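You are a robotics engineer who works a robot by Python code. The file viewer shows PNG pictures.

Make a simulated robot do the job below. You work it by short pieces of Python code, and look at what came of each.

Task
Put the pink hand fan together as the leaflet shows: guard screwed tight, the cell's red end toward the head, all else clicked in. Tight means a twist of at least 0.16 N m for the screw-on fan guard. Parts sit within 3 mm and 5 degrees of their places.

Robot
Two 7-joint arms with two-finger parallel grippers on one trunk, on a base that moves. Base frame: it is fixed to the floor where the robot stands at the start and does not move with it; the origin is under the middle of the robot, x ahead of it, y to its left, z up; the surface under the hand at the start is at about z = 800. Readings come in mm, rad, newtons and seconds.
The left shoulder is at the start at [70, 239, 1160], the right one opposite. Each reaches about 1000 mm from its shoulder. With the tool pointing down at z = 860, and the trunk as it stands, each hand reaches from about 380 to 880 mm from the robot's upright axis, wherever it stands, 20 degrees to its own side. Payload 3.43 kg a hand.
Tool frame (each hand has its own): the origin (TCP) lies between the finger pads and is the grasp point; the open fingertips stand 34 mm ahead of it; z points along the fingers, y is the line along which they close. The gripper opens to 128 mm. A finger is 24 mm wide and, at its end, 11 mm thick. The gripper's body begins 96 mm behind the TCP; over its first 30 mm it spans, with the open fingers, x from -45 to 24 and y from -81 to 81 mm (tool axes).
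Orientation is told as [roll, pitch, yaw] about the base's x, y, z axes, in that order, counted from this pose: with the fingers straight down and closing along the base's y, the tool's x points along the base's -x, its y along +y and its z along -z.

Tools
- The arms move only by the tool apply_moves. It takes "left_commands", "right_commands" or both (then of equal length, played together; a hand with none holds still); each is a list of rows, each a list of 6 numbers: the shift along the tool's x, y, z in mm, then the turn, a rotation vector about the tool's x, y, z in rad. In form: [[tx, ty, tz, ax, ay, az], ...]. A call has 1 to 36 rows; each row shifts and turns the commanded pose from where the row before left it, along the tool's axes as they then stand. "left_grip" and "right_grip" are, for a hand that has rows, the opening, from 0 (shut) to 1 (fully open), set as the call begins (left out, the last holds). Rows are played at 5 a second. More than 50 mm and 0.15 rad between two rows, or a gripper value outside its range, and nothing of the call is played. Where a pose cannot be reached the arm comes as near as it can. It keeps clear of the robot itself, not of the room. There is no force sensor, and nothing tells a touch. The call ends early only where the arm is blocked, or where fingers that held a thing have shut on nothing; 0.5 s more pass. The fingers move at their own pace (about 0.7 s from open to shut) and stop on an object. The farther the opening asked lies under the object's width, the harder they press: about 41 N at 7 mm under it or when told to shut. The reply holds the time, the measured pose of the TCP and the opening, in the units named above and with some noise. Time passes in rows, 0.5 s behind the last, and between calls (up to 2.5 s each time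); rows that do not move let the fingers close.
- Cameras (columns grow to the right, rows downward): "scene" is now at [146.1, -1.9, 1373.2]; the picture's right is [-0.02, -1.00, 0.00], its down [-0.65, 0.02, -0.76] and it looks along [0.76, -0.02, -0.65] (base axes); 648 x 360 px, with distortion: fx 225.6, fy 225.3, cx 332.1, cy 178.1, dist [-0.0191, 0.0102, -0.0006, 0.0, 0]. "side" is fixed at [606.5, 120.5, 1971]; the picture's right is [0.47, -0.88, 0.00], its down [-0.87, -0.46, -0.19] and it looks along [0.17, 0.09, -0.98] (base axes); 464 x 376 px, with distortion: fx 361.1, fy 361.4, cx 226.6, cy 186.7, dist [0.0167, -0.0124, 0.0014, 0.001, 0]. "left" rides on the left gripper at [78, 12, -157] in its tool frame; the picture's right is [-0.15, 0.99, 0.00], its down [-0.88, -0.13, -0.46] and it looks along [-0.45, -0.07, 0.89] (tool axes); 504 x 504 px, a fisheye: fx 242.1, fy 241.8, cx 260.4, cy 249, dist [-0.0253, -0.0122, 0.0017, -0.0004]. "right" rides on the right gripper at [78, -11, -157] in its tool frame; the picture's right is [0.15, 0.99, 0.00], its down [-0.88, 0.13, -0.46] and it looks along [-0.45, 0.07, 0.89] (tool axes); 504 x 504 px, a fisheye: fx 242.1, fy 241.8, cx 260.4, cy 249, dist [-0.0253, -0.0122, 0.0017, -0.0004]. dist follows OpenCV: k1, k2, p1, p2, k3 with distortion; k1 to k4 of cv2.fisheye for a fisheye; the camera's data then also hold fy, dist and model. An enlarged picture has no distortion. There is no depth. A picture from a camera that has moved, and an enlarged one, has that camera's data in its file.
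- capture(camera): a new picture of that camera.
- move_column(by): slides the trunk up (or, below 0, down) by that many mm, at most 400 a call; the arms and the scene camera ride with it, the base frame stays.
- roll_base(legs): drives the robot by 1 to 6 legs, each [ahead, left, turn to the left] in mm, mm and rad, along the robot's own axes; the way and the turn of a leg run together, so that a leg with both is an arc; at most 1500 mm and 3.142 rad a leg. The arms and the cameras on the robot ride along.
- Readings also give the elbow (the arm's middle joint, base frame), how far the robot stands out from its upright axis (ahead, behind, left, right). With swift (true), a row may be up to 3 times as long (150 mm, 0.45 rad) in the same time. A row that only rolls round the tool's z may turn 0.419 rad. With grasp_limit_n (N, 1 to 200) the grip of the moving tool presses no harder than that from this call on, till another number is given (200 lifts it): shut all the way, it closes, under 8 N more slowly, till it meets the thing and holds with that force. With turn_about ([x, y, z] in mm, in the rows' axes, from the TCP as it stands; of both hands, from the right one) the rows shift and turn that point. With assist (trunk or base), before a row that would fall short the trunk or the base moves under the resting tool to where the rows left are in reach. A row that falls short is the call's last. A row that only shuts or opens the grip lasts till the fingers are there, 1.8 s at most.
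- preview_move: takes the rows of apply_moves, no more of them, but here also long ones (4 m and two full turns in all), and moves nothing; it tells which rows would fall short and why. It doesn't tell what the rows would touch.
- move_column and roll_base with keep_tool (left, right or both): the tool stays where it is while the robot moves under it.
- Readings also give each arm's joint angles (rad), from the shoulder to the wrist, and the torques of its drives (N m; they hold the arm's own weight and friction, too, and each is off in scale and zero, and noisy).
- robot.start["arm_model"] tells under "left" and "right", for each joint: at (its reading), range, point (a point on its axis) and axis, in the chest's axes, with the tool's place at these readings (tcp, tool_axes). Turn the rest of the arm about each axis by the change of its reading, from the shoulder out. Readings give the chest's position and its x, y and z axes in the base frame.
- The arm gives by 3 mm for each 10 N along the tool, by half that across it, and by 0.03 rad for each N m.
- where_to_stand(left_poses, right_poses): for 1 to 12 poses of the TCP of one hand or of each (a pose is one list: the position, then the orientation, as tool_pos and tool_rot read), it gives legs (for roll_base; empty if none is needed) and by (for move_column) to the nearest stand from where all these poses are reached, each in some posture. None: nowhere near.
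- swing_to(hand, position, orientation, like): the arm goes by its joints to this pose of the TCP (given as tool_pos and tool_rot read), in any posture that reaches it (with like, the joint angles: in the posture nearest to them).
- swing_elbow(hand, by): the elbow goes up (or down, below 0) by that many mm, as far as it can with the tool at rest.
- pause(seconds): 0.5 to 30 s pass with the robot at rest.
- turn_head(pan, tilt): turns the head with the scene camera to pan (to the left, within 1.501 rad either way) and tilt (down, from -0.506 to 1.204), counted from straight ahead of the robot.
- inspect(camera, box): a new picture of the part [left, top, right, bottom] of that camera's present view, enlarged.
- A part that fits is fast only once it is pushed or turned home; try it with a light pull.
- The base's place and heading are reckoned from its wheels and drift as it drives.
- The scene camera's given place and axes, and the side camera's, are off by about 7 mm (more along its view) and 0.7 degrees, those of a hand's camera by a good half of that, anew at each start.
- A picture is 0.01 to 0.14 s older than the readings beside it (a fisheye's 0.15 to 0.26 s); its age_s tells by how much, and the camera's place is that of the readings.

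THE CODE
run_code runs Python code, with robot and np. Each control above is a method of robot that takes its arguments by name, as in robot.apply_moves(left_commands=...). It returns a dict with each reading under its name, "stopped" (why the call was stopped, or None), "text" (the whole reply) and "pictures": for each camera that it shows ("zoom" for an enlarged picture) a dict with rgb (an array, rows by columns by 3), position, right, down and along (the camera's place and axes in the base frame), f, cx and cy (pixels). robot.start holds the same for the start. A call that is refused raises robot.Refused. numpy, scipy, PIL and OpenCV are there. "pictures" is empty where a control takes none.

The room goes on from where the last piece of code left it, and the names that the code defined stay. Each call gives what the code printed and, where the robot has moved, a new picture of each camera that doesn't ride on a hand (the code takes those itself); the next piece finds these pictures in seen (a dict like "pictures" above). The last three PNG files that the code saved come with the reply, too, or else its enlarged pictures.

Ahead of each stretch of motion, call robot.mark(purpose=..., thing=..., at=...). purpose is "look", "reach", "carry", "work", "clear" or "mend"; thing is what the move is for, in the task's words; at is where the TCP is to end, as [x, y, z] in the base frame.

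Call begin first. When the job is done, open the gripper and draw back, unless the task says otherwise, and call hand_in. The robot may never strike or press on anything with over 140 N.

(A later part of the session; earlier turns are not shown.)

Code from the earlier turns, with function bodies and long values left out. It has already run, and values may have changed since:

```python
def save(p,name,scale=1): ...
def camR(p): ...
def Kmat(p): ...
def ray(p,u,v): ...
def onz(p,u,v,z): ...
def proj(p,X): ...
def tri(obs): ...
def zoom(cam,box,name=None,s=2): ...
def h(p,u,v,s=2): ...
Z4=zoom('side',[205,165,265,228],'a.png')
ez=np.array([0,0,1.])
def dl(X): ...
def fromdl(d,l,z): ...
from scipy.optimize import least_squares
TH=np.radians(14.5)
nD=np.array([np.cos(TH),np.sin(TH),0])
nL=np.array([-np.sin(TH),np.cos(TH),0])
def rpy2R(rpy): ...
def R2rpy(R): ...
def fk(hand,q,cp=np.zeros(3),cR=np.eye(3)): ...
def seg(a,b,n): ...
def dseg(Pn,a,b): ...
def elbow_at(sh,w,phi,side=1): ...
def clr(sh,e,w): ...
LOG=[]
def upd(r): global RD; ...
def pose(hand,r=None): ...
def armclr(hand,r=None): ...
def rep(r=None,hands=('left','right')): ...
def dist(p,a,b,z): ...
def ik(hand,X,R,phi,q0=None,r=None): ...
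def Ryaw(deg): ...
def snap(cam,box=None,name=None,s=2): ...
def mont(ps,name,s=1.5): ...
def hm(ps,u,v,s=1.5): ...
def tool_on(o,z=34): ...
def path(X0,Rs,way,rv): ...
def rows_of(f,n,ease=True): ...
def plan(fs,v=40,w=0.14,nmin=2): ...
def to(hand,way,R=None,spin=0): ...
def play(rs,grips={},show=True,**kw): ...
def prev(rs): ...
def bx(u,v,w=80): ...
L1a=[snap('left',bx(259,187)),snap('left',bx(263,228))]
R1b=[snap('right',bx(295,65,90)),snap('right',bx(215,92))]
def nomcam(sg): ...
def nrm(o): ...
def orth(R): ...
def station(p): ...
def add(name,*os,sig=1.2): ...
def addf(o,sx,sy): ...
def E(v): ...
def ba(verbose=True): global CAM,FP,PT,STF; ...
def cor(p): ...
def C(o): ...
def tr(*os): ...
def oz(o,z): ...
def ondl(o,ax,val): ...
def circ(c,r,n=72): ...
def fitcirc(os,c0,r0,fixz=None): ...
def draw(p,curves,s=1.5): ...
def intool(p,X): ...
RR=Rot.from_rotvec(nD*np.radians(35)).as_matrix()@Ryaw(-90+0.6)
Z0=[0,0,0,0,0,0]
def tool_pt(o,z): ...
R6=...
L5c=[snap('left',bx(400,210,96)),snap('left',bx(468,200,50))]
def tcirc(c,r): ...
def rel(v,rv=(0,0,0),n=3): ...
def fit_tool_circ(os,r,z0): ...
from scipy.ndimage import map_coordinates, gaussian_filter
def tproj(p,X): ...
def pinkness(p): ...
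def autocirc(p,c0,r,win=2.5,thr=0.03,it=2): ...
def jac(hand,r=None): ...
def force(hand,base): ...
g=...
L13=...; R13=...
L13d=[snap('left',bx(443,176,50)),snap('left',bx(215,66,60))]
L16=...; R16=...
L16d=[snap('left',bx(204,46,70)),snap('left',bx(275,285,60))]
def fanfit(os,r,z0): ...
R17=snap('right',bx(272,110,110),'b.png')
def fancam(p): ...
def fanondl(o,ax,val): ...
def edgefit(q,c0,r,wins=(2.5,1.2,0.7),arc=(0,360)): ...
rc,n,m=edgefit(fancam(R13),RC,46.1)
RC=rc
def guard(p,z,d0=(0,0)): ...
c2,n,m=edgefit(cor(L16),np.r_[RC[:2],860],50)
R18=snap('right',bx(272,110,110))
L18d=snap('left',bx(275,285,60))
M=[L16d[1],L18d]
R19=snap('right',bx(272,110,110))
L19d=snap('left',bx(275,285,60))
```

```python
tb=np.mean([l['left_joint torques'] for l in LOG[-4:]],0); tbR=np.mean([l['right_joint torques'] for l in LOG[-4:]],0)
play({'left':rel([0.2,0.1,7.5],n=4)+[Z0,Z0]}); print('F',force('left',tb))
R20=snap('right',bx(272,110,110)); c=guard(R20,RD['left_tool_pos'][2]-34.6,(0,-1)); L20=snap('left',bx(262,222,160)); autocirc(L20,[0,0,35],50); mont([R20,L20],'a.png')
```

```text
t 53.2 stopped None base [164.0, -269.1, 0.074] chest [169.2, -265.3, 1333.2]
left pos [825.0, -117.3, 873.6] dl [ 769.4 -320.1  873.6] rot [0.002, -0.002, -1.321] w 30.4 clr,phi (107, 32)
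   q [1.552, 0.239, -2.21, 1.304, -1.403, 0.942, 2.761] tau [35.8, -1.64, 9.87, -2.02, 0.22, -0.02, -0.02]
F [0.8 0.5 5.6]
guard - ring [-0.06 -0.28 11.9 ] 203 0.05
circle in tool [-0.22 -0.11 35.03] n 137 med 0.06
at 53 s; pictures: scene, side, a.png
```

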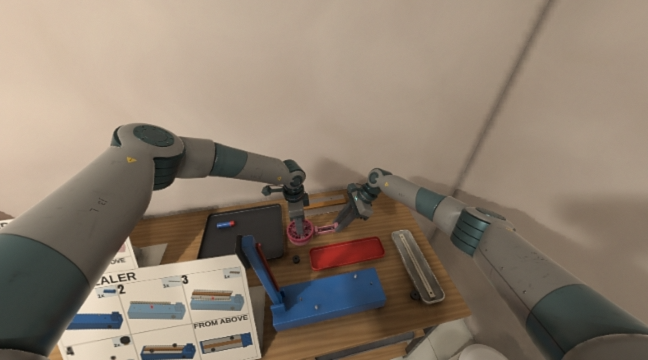

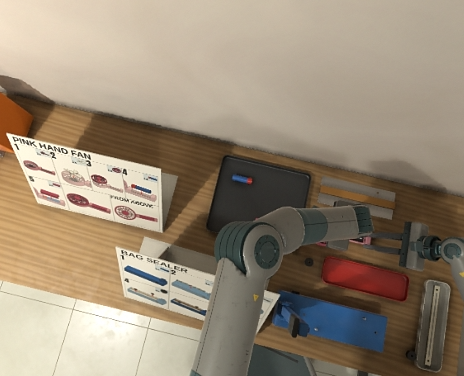

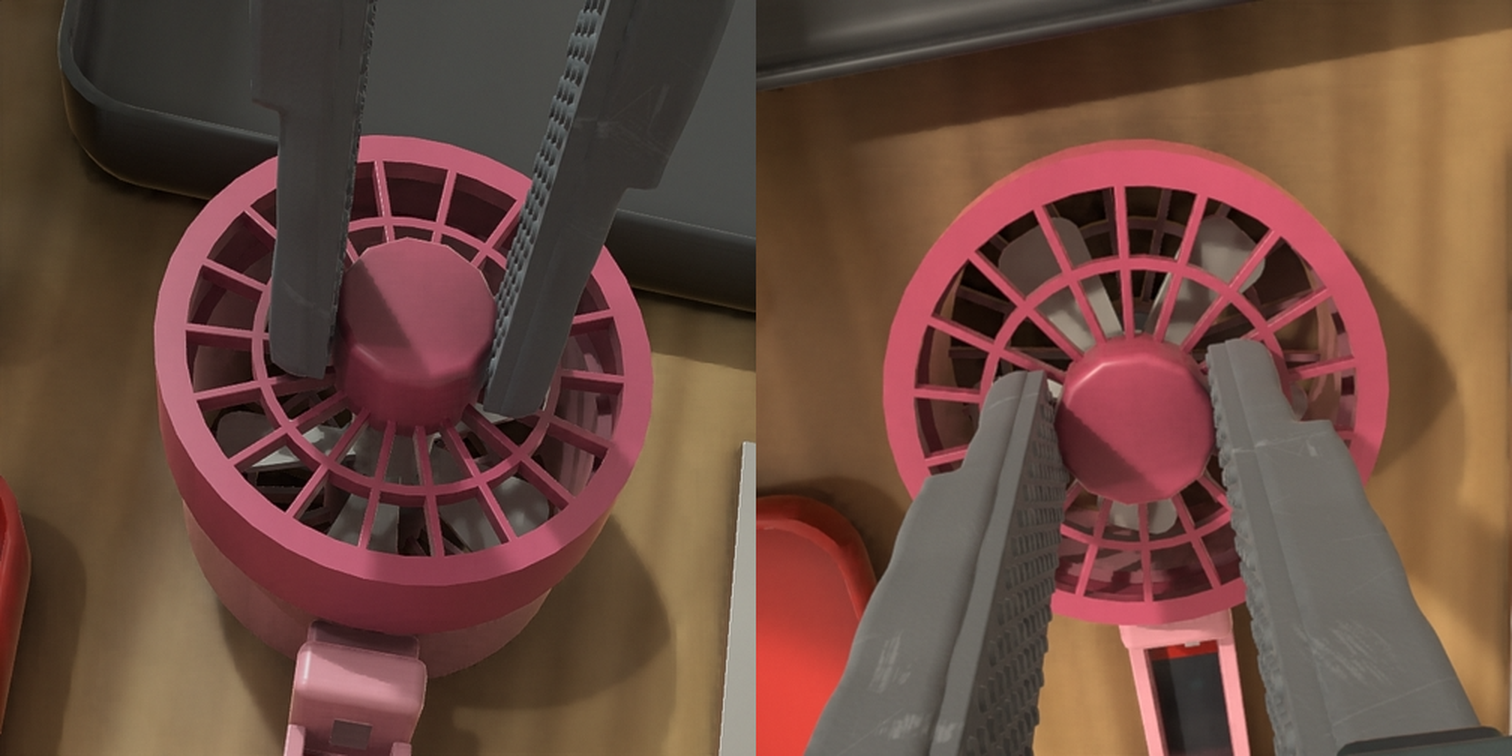

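```python
def screw(deg,dz,rate=0.25,show=False):
    n=max(1,int(np.ceil(abs(np.radians(deg))/rate))); rows=[[0,0,dz/n,0,0,float(np.radians(deg)/n)]]*n+[Z0]
    r=play({'left':rows},turn_about=[-0.5,-0.1,0],show=show)
    print('yaw',round(np.degrees(r['left_tool_rot'][2]-TH)%360,1),'q7',r['left_joint angles'][6],'tau7',r['left_joint torques'][6],'w',r['left_grip_width'],'pos',dl(r['left_tool_pos']).round(1),'F',force('left',tb),'FR',force('right',tbR),'clr',armclr('left'),'R',dl(r['right_tool_pos']).round(1),r['right_tool_rot'],r['right_joint torques'][4:])
    p=snap('right',bx(272,110,110)); guard(p,r['left_tool_pos'][2]-34.4); return p
robot.mark(purpose='work',thing='screw the fan guard tight',at=(RC+ez*42).round().tolist())
prev({'left':[[0,0,0.1,0,0,0.25]]*22})
R21=screw(90,0.7); L21=snap('left',bx(262,222,160)); mont([R21,L21],'a.png')
```

```text
every row is in reach
yaw 180.3 q7 1.211 tau7 -0.07 w 30.4 pos [ 769.  -320.1  874. ] F [-0.3  0.3  8.8] FR [ 0.1 -0.2 -1.9] clr (105, 27) R [ 770.2 -479.4  840.4] [0.003, 0.609, -1.315] [1.05, -0.35, 0.1]
guard - ring [-0.04 -0.32 11.17] 198 0.05
at 55 s; pictures: scene, side, a.png
```

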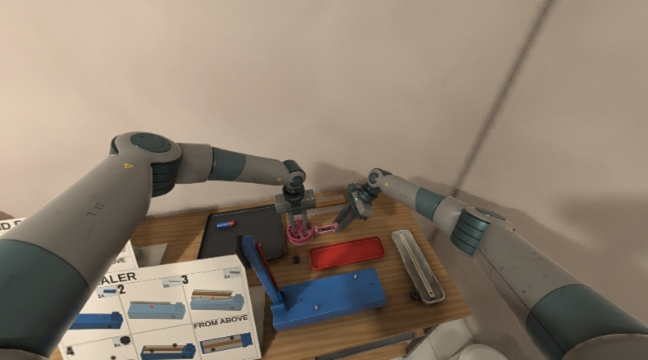

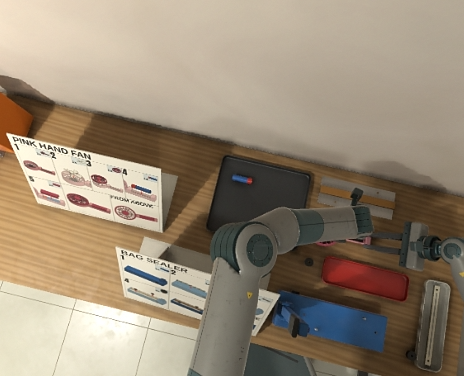

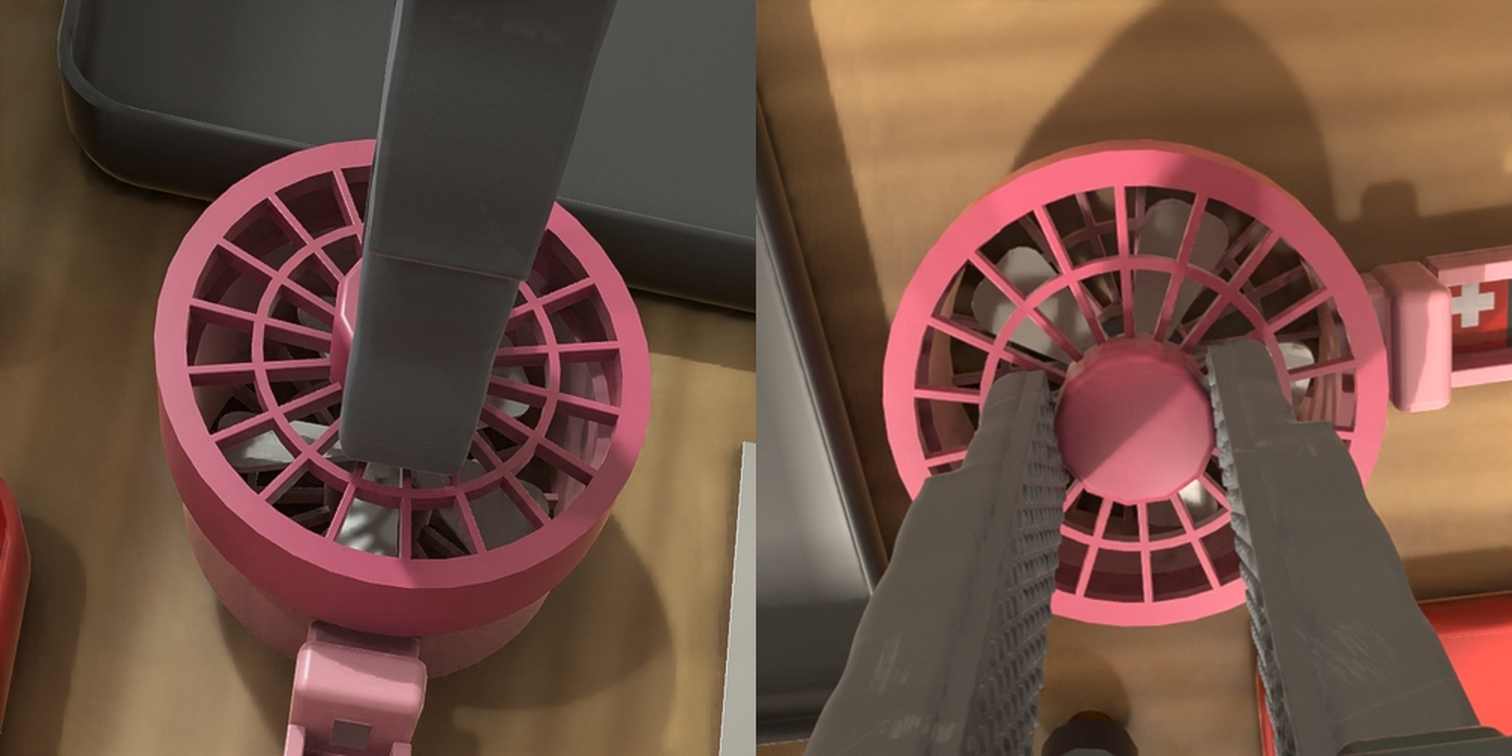

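```python
def spoke_phase(p):
    a=p['rgb'].astype(float); g=gaussian_filter(a[...,0]-a[...,1],0.7); t=np.radians(np.arange(-60,60,0.25))
    v=0
    for r in (33,36,39):
        uv=tproj(p,np.stack([-0.5+r*np.cos(t),-0.1+r*np.sin(t),35.4+0*t],1)); v=v+map_coordinates(g,[uv[:,1],uv[:,0]],order=1)
    return round(np.degrees(np.angle(((v-v.mean())*np.exp(18j*t)).sum()))/18,2)
ph0=spoke_phase(L20); print(ph0,spoke_phase(L21))
for dg in (80,80,72):
    R22=screw(dg,dg/120); L22=snap('left',bx(262,222,160)); ph=spoke_phase(L22); print('phase',ph)
    if RD['stopped'] or RD['left_joint torques'][6]<-0.25 or abs(ph-ph0)>1: break
mont([R22,L22],'a.png')
```

```text
4.76 4.99
yaw 100.1 q7 -0.183 tau7 -0.09 w 30.4 pos [ 769.1 -320.8  872.8] F [ 0.7 -0.9  5.5] FR [-0.   1.5 -1.2] clr (103, 25) R [ 770.3 -479.1  840.5] [0.003, 0.609, -1.314] [0.64, -0.32, 0.13]
guard - ring [-0.04 -0.28 10.45] 199 0.05
phase 4.88
yaw 20.5 q7 -1.587 tau7 -0.07 w 30.4 pos [ 770.  -318.8  872.6] F [-1.  -0.8  8.2] FR [ 0.1  1.1 -0.7] clr (102, 22) R [ 770.2 -479.1  840.3] [0.004, 0.611, -1.315] [0.6, -0.29, 0.26]
guard - ring [-0.02 -0.27  9.78] 189 0.05
phase 5.1
yaw 308.5 q7 -2.836 tau7 -0.1 w 30.4 pos [ 768.8 -320.2  871.9] F [-0.8 -1.   5.1] FR [ 0.6  1.2 -1.7] clr (101, 22) R [ 770.4 -479.1  840.5] [0.004, 0.611, -1.315] [0.74, -0.15, 0.1]
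guard - ring [-0.01 -0.33  9.22] 184 0.05
phase 4.89
at 61 s; pictures: scene, side, a.png
```

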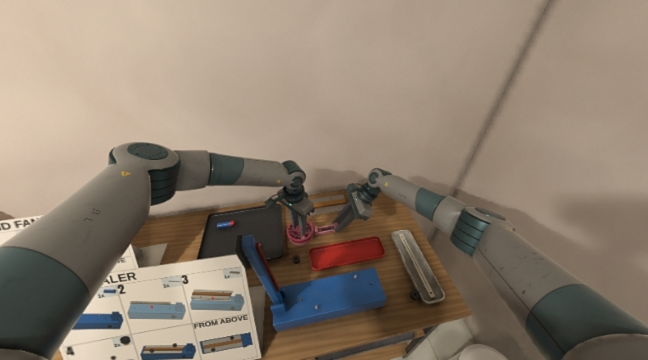

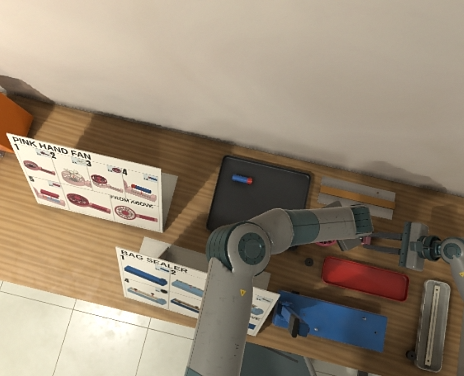

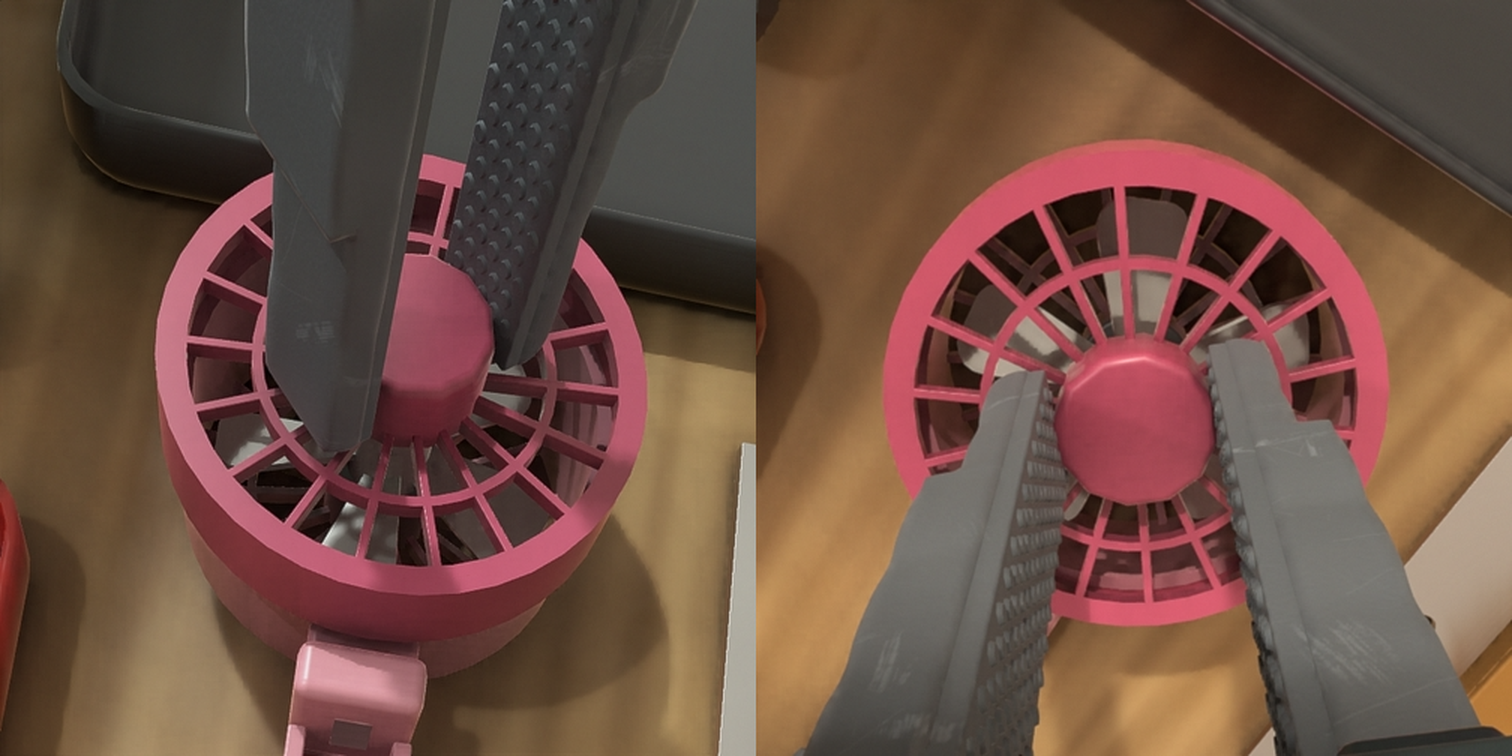

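```python
def rewind(deg):
    n=int(np.ceil(np.radians(deg)/0.38)); a=-float(np.radians(deg)/n)
    rows=[[0,0,-3.0,0,0,0],Z0]+[[0,0,0,0,0,a]]*(n-1)+[[0,0,1.0,0,0,a]]
    play({'left':rows},{'left':44},turn_about=[-0.5,-0.1,0])
rewind(300)
R23=snap('right',bx(272,110,110)); guard(R23,RC[2]+9.2); L23=snap('left',bx(262,222,160)); c=autocirc(L23,[0,0,35.5],50); print(spoke_phase(L23))
if abs(c[0])<2.5 and abs(c[1])<2.5:
    play({'left':[Z0]},{'left':0}); L24=snap('left',bx(262,222,160)); c=autocirc(L24,[0,0,35.5],50); ph0=spoke_phase(L24); print(ph0,force('left',tb))
    mont([R23,L24],'a.png')
```

```text
t 64.7 stopped None base [164.0, -269.2, 0.074] chest [170.4, -265.1, 1335.3]
left pos [824.8, -117.4, 872.1] dl [ 769.1 -320.2  872.1] rot [0.001, 0.008, -1.701] w 44.2 clr,phi (105, 31)
   q [1.539, 0.237, -2.201, 1.295, -1.417, 0.951, 2.384] tau [38.79, 0.25, 10.66, -1.91, -0.1, -0.04, -0.08]
guard - ring [-0.   -0.21  9.05] 197 0.05
circle in tool [-0.67 -0.05 34.74] n 137 med 0.08
4.37
t 66.5 stopped None base [164.0, -269.2, 0.074] chest [170.3, -265.1, 1335.3]
left pos [825.7, -116.2, 870.8] dl [ 770.3 -319.2  870.8] rot [0.001, 0.008, -1.701] w 30.4 clr,phi (105, 31)
   q [1.538, 0.237, -2.201, 1.295, -1.419, 0.951, 2.384] tau [38.59, -0.95, 11.16, -2.69, 0.1, 0.14, -0.01]
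circle in tool [-1.35 -0.08 33.77] n 136 med 0.08
3.85 [ 0.5 -0.2  0.6]
at 66 s; pictures: scene, side, a.png
```

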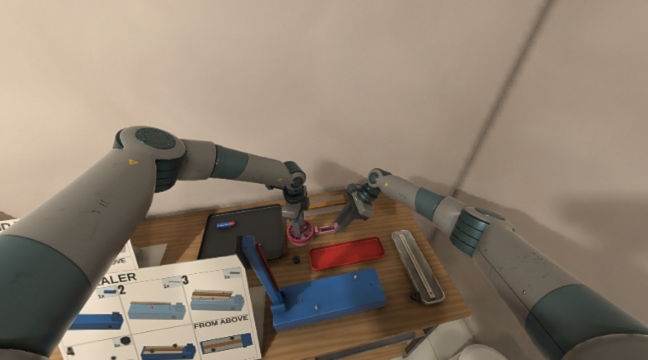

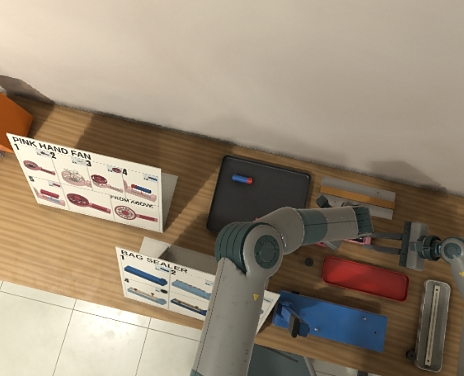

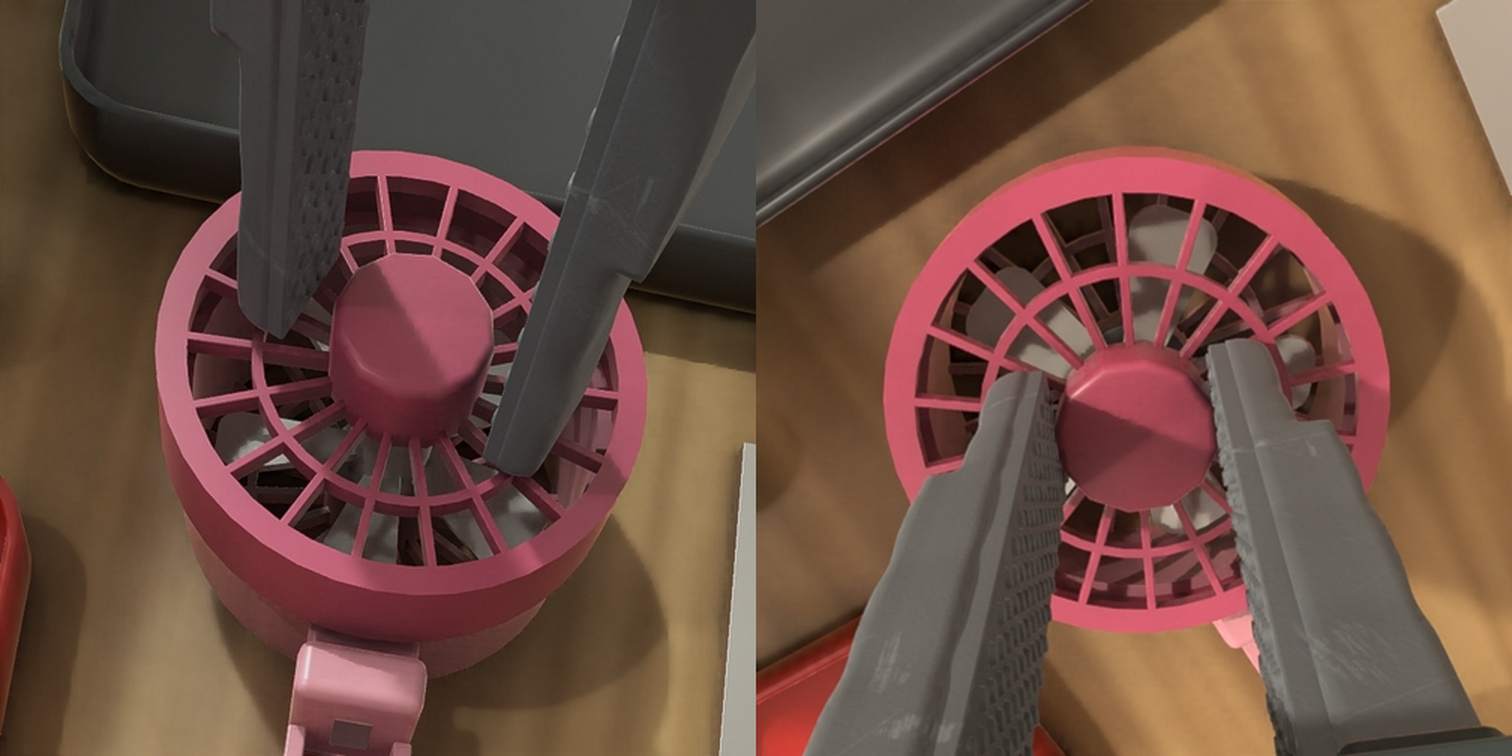

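```python
GC=[-1.65,-0.1,0]
def fan_phase(p,c):
    q=fancam(p); a=p['rgb'].astype(float); g=gaussian_filter(a[...,0],0.7); t=np.radians(np.r_[np.arange(-20,40,0.25),np.arange(160,220,.25)])+TH; v=0
    for r in (33,36,39):
        uv=proj(q,c+np.stack([r*np.cos(t),r*np.sin(t),0*t],1)); v=v+map_coordinates(g,[uv[:,1],uv[:,0]],order=1)
    return round(np.degrees(np.angle(((v-v.mean())*np.exp(18j*t)).sum()))/18,2)
def screw(deg,dz,rate=0.2,show=False):
    n=max(1,int(np.ceil(abs(np.radians(deg))/rate))); rows=[[0,0,dz/n,0,0,float(np.radians(deg)/n)]]*n+[Z0]
    r=play({'left':rows},turn_about=GC,show=show)
    print('yaw',round(np.degrees(r['left_tool_rot'][2]-TH)%360,1),'q7',r['left_joint angles'][6],'tau7',r['left_joint torques'][6],'w',r['left_grip_width'],'pos',dl(r['left_tool_pos']).round(1),'F',force('left',tb),'FR',force('right',tbR),'R',dl(r['right_tool_pos']).round(1),r['right_tool_rot'],r['right_joint torques'][4:])
    p=snap('right',bx(272,110,110)); c=guard(p,r['left_tool_pos'][2]-34.4); print('fan phase',fan_phase(p,c)); return p
print(fan_phase(R23,RC+9.1*ez))
for dg in (50,50,50,50,50,50):
    R25=screw(dg,dg/120); L25=snap('left',bx(262,222,160)); ph=spoke_phase(L25); print('phase',ph)
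    if RD['stopped'] or RD['left_joint torques'][6]<-0.2 or abs(ph-ph0)>1 or RD['left_grip_width']>30.7: break
mont([R25,L25],'a.png')
```

```text
-0.43
yaw 198.1 q7 1.52 tau7 -0.02 w 30.4 pos [ 769.6 -320.1  871.2] F [ 0.4 -0.4  0.8] FR [-0.9  0.2  0.3] R [ 770.4 -479.1  840.6] [0.002, 0.611, -1.308] [0.68, -0.59, 0.24]
guard - ring [ 0.01 -0.2   8.62] 188 0.05
fan phase -9.9
phase 3.71
yaw 148.2 q7 0.649 tau7 -0.11 w 30.4 pos [ 768.8 -321.8  870.3] F [ 1.2 -0.7  0.4] FR [-1.   0.7 -0. ] R [ 770.3 -479.1  840.6] [0.004, 0.611, -1.308] [0.57, -0.57, 0.24]
guard - ring [-0.01 -0.22  8.21] 182 0.05
fan phase -0.16
phase 3.89
yaw 97.9 q7 -0.223 tau7 -0.11 w 30.4 pos [ 769.4 -322.1  869.5] F [ 0.5 -1.  -0. ] FR [-0.8  1.   0.2] R [ 770.4 -479.1  840.6] [0.004, 0.611, -1.308] [0.45, -0.5, 0.23]
guard - ring [-0.03 -0.1   7.63] 200 0.05
fan phase -9.93
phase 3.71
yaw 48.3 q7 -1.084 tau7 -0.21 w 30.4 pos [ 767.1 -321.7  868.9] F [ 1.  -1.4  0.9] FR [-0.9  1.   0.2] R [ 770.2 -477.   839.2] [0.002, 0.611, -1.313] [0.49, -0.53, 0.13]
guard - ring [-0.01 -0.16  7.29] 195 0.05
fan phase 0.33
phase 3.94
at 72 s; pictures: scene, side, a.png
```

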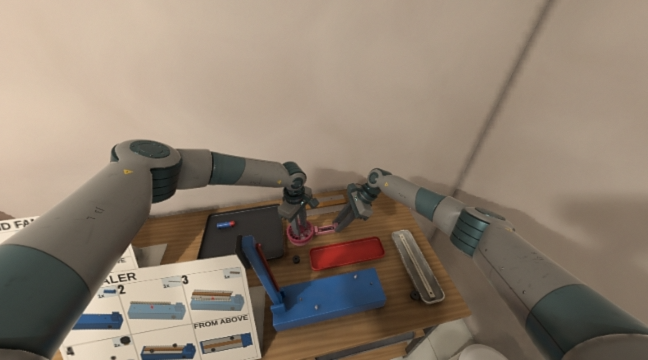

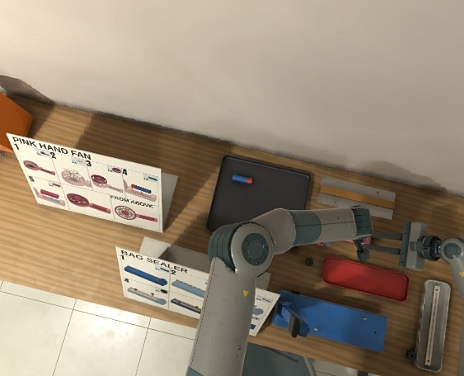

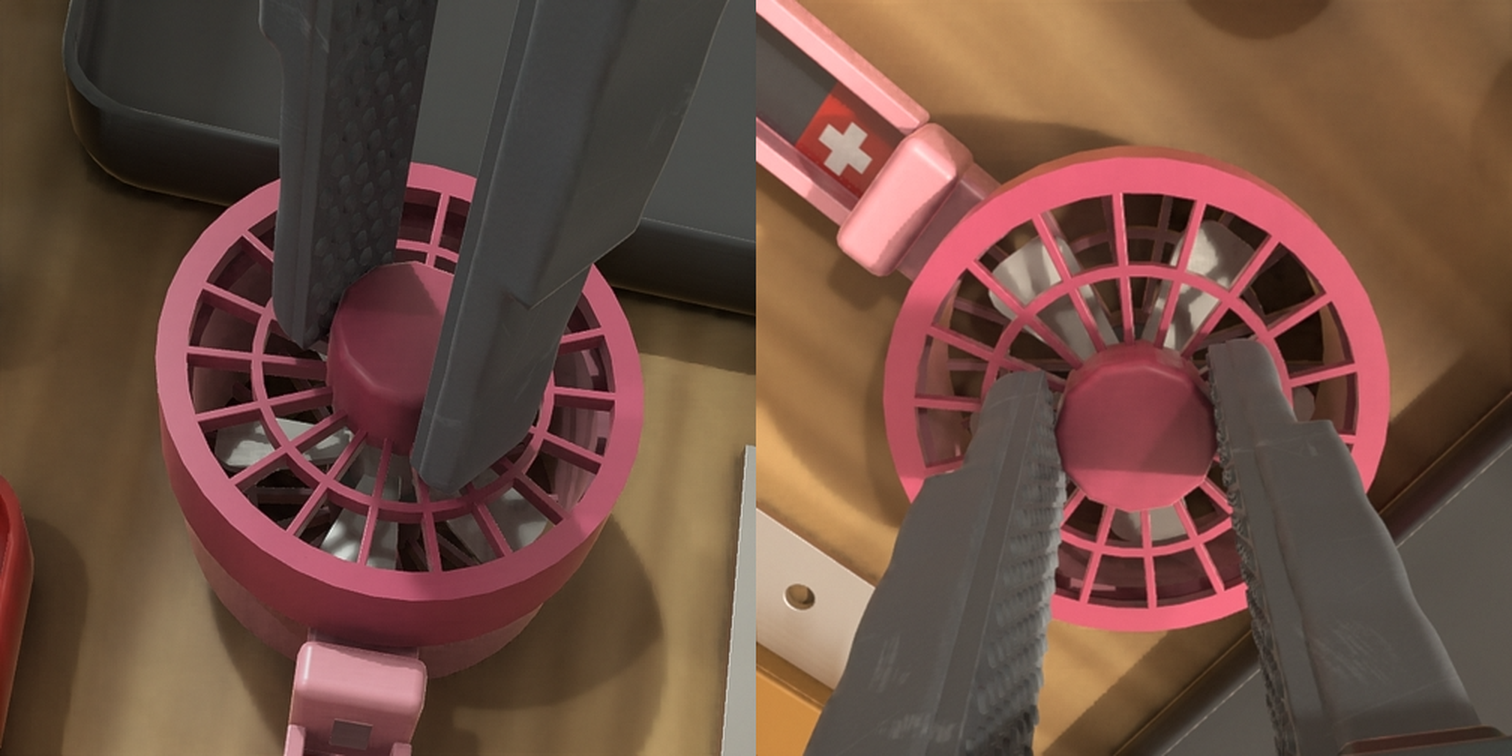

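```python
R26=screw(15,0.2,rate=0.1); L26=snap('left',bx(262,222,160)); ph=spoke_phase(L26); print('phase',ph)
mont([R26,L26],'a.png')
```

```text
yaw 33.5 q7 -1.332 tau7 -0.29 w 30.4 pos [ 768.9 -321.8  869.1] F [ 2.  -1.2  0.4] FR [-1.3  2.  -0.8] R [ 769.8 -477.3  839. ] [0.001, 0.61, -1.31] [0.39, -0.6, 0.16]
guard - ring [-0.01 -0.16  7.19] 189 0.07
fan phase 8.03
phase 1.66
at 73 s; pictures: scene, side, a.png
```

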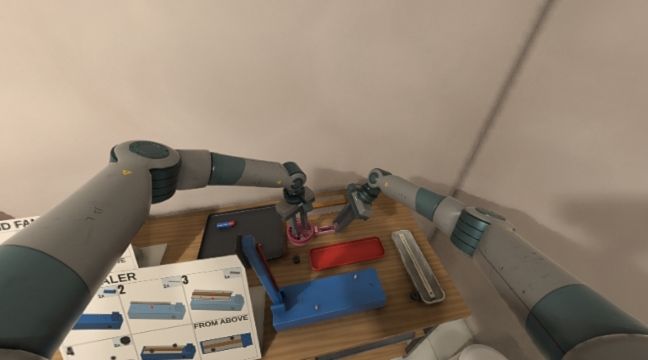

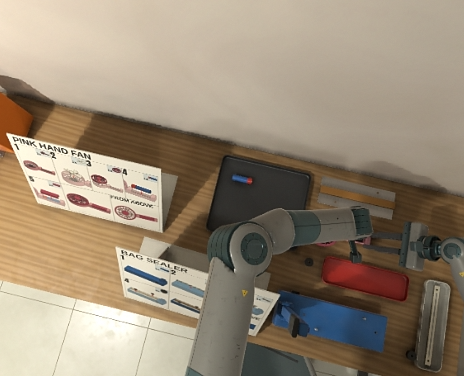

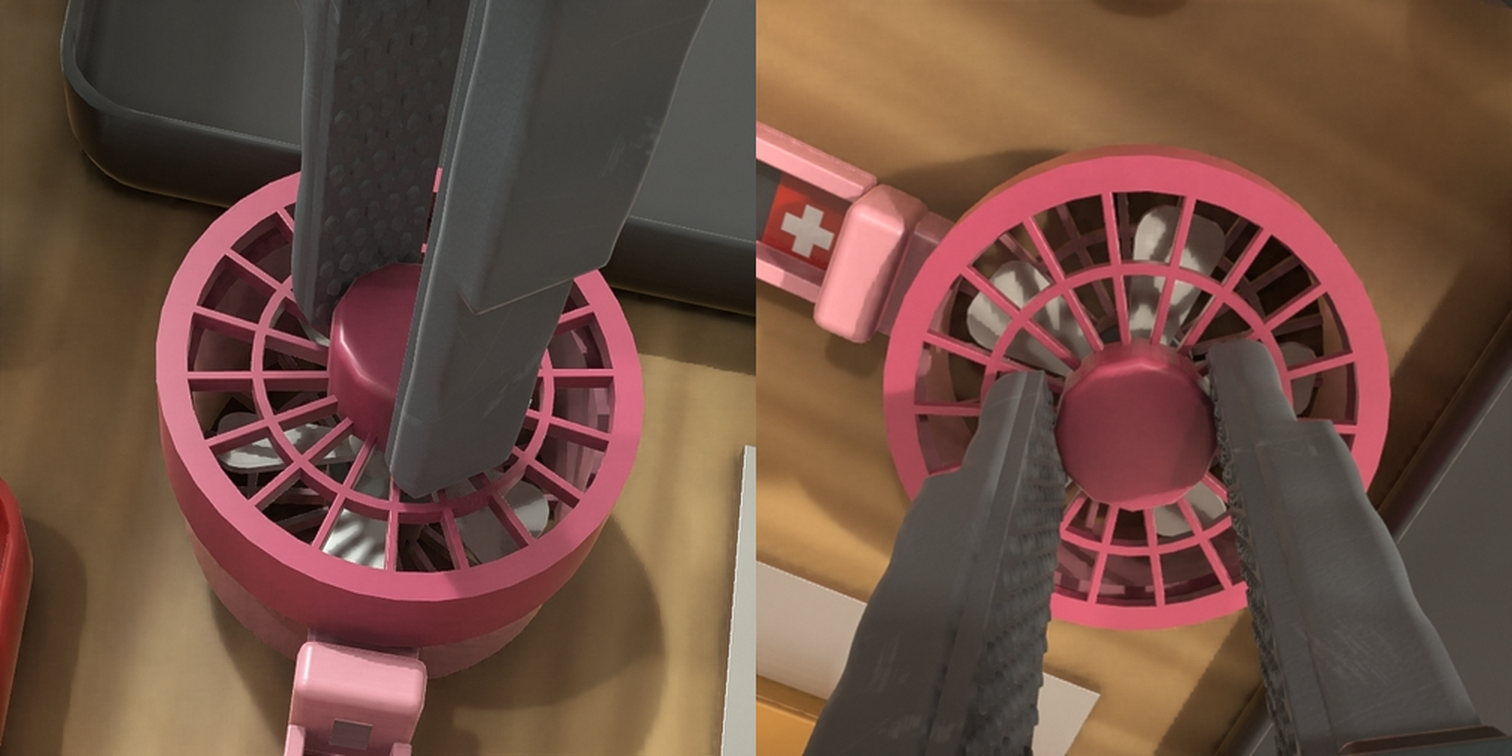

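```python
print('free',[l['left_joint torques'][6] for l in LOG[:22]], np.mean([l['left_joint torques'][6] for l in LOG[4:22]]))
def avgtau(n=4):
    a=[];b=[]
    for i in range(n):
        upd(robot.pause(seconds=0.5)); a.append(RD['left_joint torques']); b.append(RD['right_joint torques'])
    print('tau7',[x[6] for x in a],np.mean(a,0)[6],'right diff',np.mean(b,0)-tbR,'w',RD['left_grip_width'])
avgtau()
p=snap('right',bx(272,110,110)); c=guard(p,RC[2]+7.2); print('fan phase',fan_phase(p,c),'phase',spoke_phase(snap('left',bx(262,222,160))))
print(jac('right')[:,:3]@nD/1000, jac('right')[:,5])
```

```text
free [-0.01, -0.07, 0.01, 0.04, -0.08, 0.01, -0.06, -0.02, -0.03, -0.06, 0.01, -0.07, -0.06, -0.04, -0.03, 0.04, -0.12, -0.04, -0.02, -0.11, -0.07, -0.05] -0.044444444444444446
tau7 [-0.25, -0.23, -0.2, -0.25] -0.23249999999999998 right diff [ 1.418  0.03   0.123 -0.59  -0.208 -0.412  0.048] w 30.4
guard - ring [-0.01 -0.19  7.2 ] 187 0.05
fan phase 7.79 phase 0.69
[ 0.512  0.028  0.279 -0.114 -0.05  -0.264  0.   ] [-0.    -0.855 -0.493  0.865 -0.226  0.561 -0.82 ]
at 76 s; pictures: scene, side, 227_zoom.png, 228_zoom.png
```

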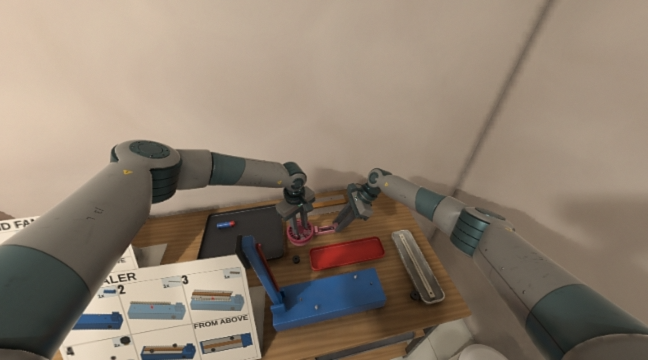

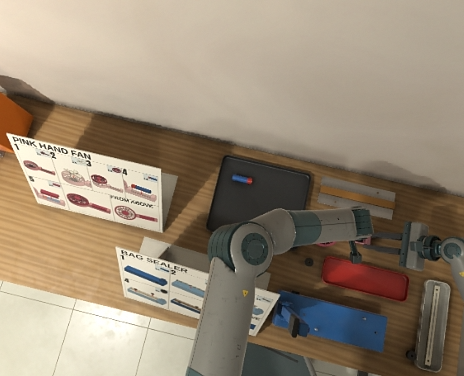

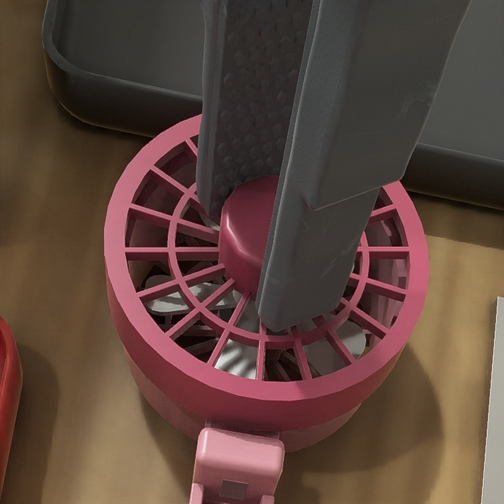

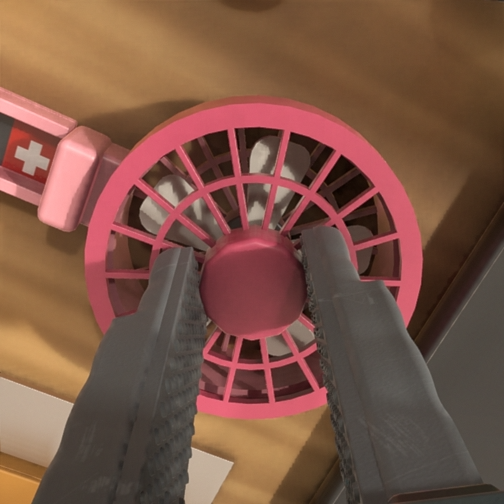

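```python
play({'left':[Z0]},{'left':0},grasp_limit_n=26,show=False); print(RD['left_joint torques'][6],RD['left_grip_width'])
R27=screw(8,0.1,rate=0.05); L27=snap('left',bx(262,222,160)); print('phase',spoke_phase(L27)); avgtau(2)
mont([R27,L27],'a.png')
```

```text
-0.24 30.0
yaw 25.8 q7 -1.468 tau7 -0.29 w 30.0 pos [ 769.  -321.8  869.1] F [ 2.4 -0.   3.5] FR [-1.1  0.1 -0.6] R [ 769.9 -477.5  839.2] [0.004, 0.61, -1.313] [0.76, -0.65, 0.22]
guard - ring [-0.   -0.18  7.11] 189 0.05
fan phase 1.94
phase 0.72
tau7 [-0.31, -0.33] -0.32 right diff [ 1.65  -0.325  0.85  -0.228 -0.105 -0.443 -0.037] w 30.0
at 78 s; pictures: scene, side, a.png
```

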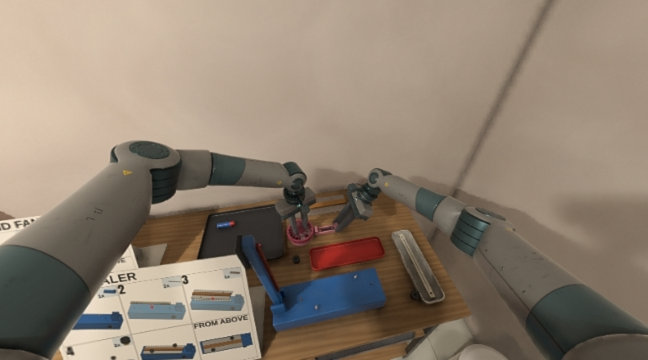

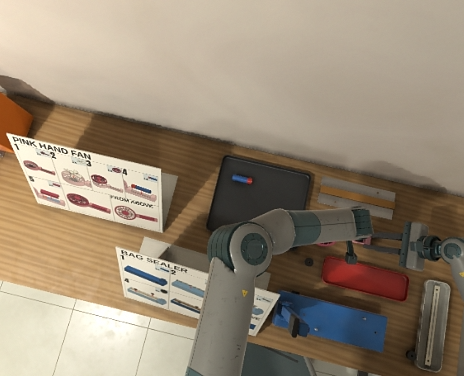

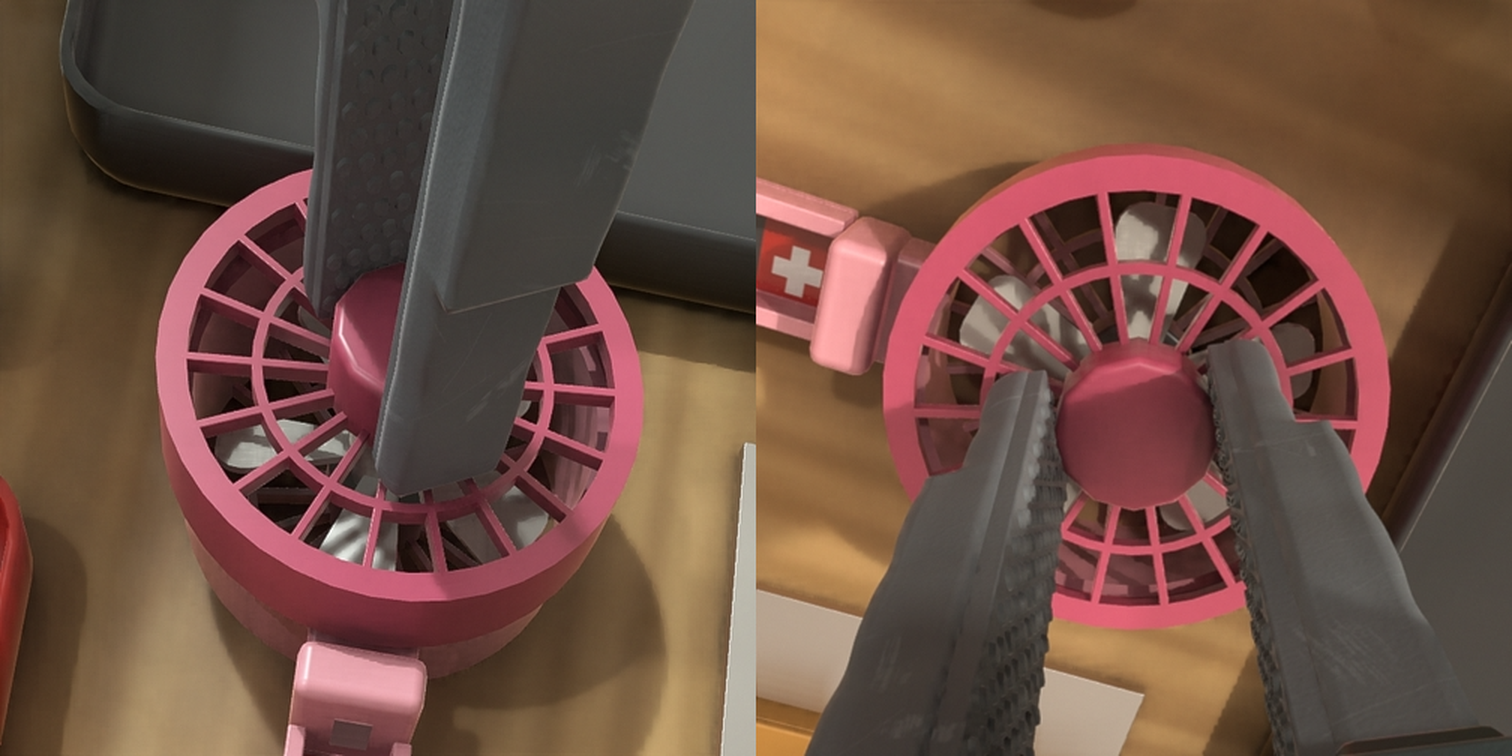

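```python
print('wall',oz(hm(L13d,893,0),800.5),oz(hm(L13d,828,750),800.5),oz(hm(R1b,603,400),800.5),oz(hm(R1b,572,100),800.5))
print(dl(PT['cellnub']))
cs=[oz(h(Z4,*uv),813.3) for uv in [(443,113),(429,177),(672,165),(657,229)]]; print(cs)
e0=(cs[0]+cs[1])/2;e1=(cs[2]+cs[3])/2; CC=(e0+e1)/2; ang=np.degrees(np.arctan2(*(e0-e1)[[1,0]])); print(CC,ang,np.linalg.norm(e0-e1))
print([oz(hm(L1a,*uv),813.3) for uv in [(1057,623),(1096,708),(1370,492),(1395,585)]])
XR,RRm=pose('right')
rs=plan({'left':to('left',[fromdl(772,-314,900),fromdl(800,-235,925),fromdl(858,-65,915),fromdl(CC[0],CC[1],885)],Ryaw(ang),spin=60),'right':to('right',[XR-25*RR[:,2]-8*nL,XR-45*RR[:,2]-30*nL])},v=38)
prev(rs); print(len(rs['left']))
prev(plan({'left':to('left',[fromdl(772,-314,900),fromdl(800,-235,925),fromdl(858,-65,915),fromdl(CC[0],CC[1],840)],Ryaw(ang),spin=60)}))
```

```text
wall [ 984.6 -321.2  800.5] [ 981.2 -235.9  800.5] [983.7  59.1 800.5] [980.7 465.4 800.5]
[872.174 -63.776 812.744]
[array([880.5,   1. , 813.3]), array([862.3,   0.6, 813.3]), array([881. , -63.1, 813.3]), array([862.7, -63. , 813.3])]
[871.625 -31.125 813.3  ] 90.40380068758805 63.85158572815556
[array([862.9, -63.1, 813.3]), array([882.5, -64.3, 813.3]), array([862.6,  -0.5, 813.3]), array([882. ,  -3.4, 813.3])]
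every row is in reach
13
every row is in reach
at 78 s; pictures: scene, side
```

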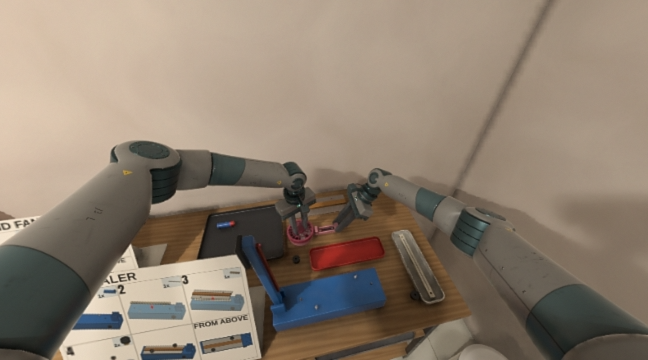

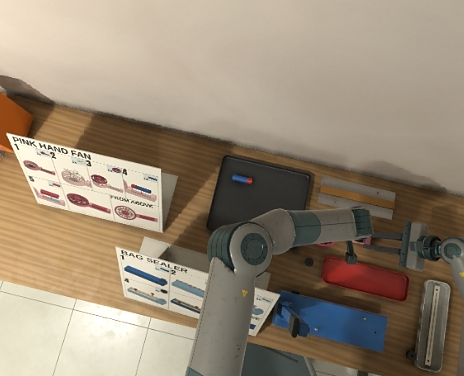

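```python
robot.mark(purpose='clear',thing='fan guard and fan handle',at=fromdl(772,-314,900).round().tolist())
play({'left':[Z0],'right':[Z0]},{'left':42,'right':46})
XR,RRm=pose('right')
robot.mark(purpose='reach',thing='cell',at=fromdl(CC[0],CC[1],844).round().tolist())
rs=plan({'left':to('left',[fromdl(770,-319,897),fromdl(800,-235,925),fromdl(858,-65,915),fromdl(CC[0],CC[1],880)],Ryaw(ang),spin=60),'right':to('right',[XR-25*RR[:,2]-8*nL,XR-45*RR[:,2]-30*nL])},v=38)
for k in rs: rs[k]+=[Z0,Z0]
if RD['left_grip_width']>38 and RD['right_grip_width']>38:
    play(rs)
    L28=snap('left',bx(262,215,110),'a.png'); R28=snap('right',None,'b.png'); L28f=snap('left',None,'c.png')
```

```text
t 78.7 stopped None base [164.0, -269.2, 0.074] chest [169.9, -265.5, 1334.1]
left pos [824.7, -119.2, 868.9] dl [ 768.6 -321.9  868.9] rot [0.001, -0.002, 0.692] w 41.8 clr,phi (99, 23)
   q [1.466, 0.278, -2.058, 1.297, -1.536, 1.047, -1.489] tau [38.32, 0.71, 10.63, -0.81, 0.14, 0.33, -0.11]
right pos [865.9, -270.2, 839.5] dl [ 770.7 -478.4  839.5] rot [0.003, 0.61, -1.313] w 46.2 clr,phi (378, -18)
   q [1.026, 0.319, -1.278, 0.92, -1.433, 1.154, -1.375] tau [27.05, 0.47, 5.9, 1.87, 0.51, -0.25, 0.19]
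t 82.8 stopped None base [164.0, -269.1, 0.074] chest [169.2, -264.5, 1334.9]
left pos [850.7, 187.7, 880.5] dl [870.6 -31.3 880.5] rot [-0.006, -0.003, 1.831] w 41.9 clr,phi (127, 27)
   q [1.461, 0.648, -2.053, 1.051, -1.37, 1.045, -1.012] tau [38.58, 1.17, 11.07, -2.69, -0.01, 0.09, 0.0]
right pos [877.5, -323.1, 876.9] dl [ 768.7 -532.5  876.9] rot [0.003, 0.61, -1.313] w 46.2 clr,phi (404, -16)
   q [1.061, 0.417, -1.253, 0.976, -1.398, 1.223, -1.395] tau [27.92, 2.22, 6.08, 1.18, 0.56, -0.27, 0.26]
at 83 s; pictures: scene, side, a.png, b.png, c.png
```

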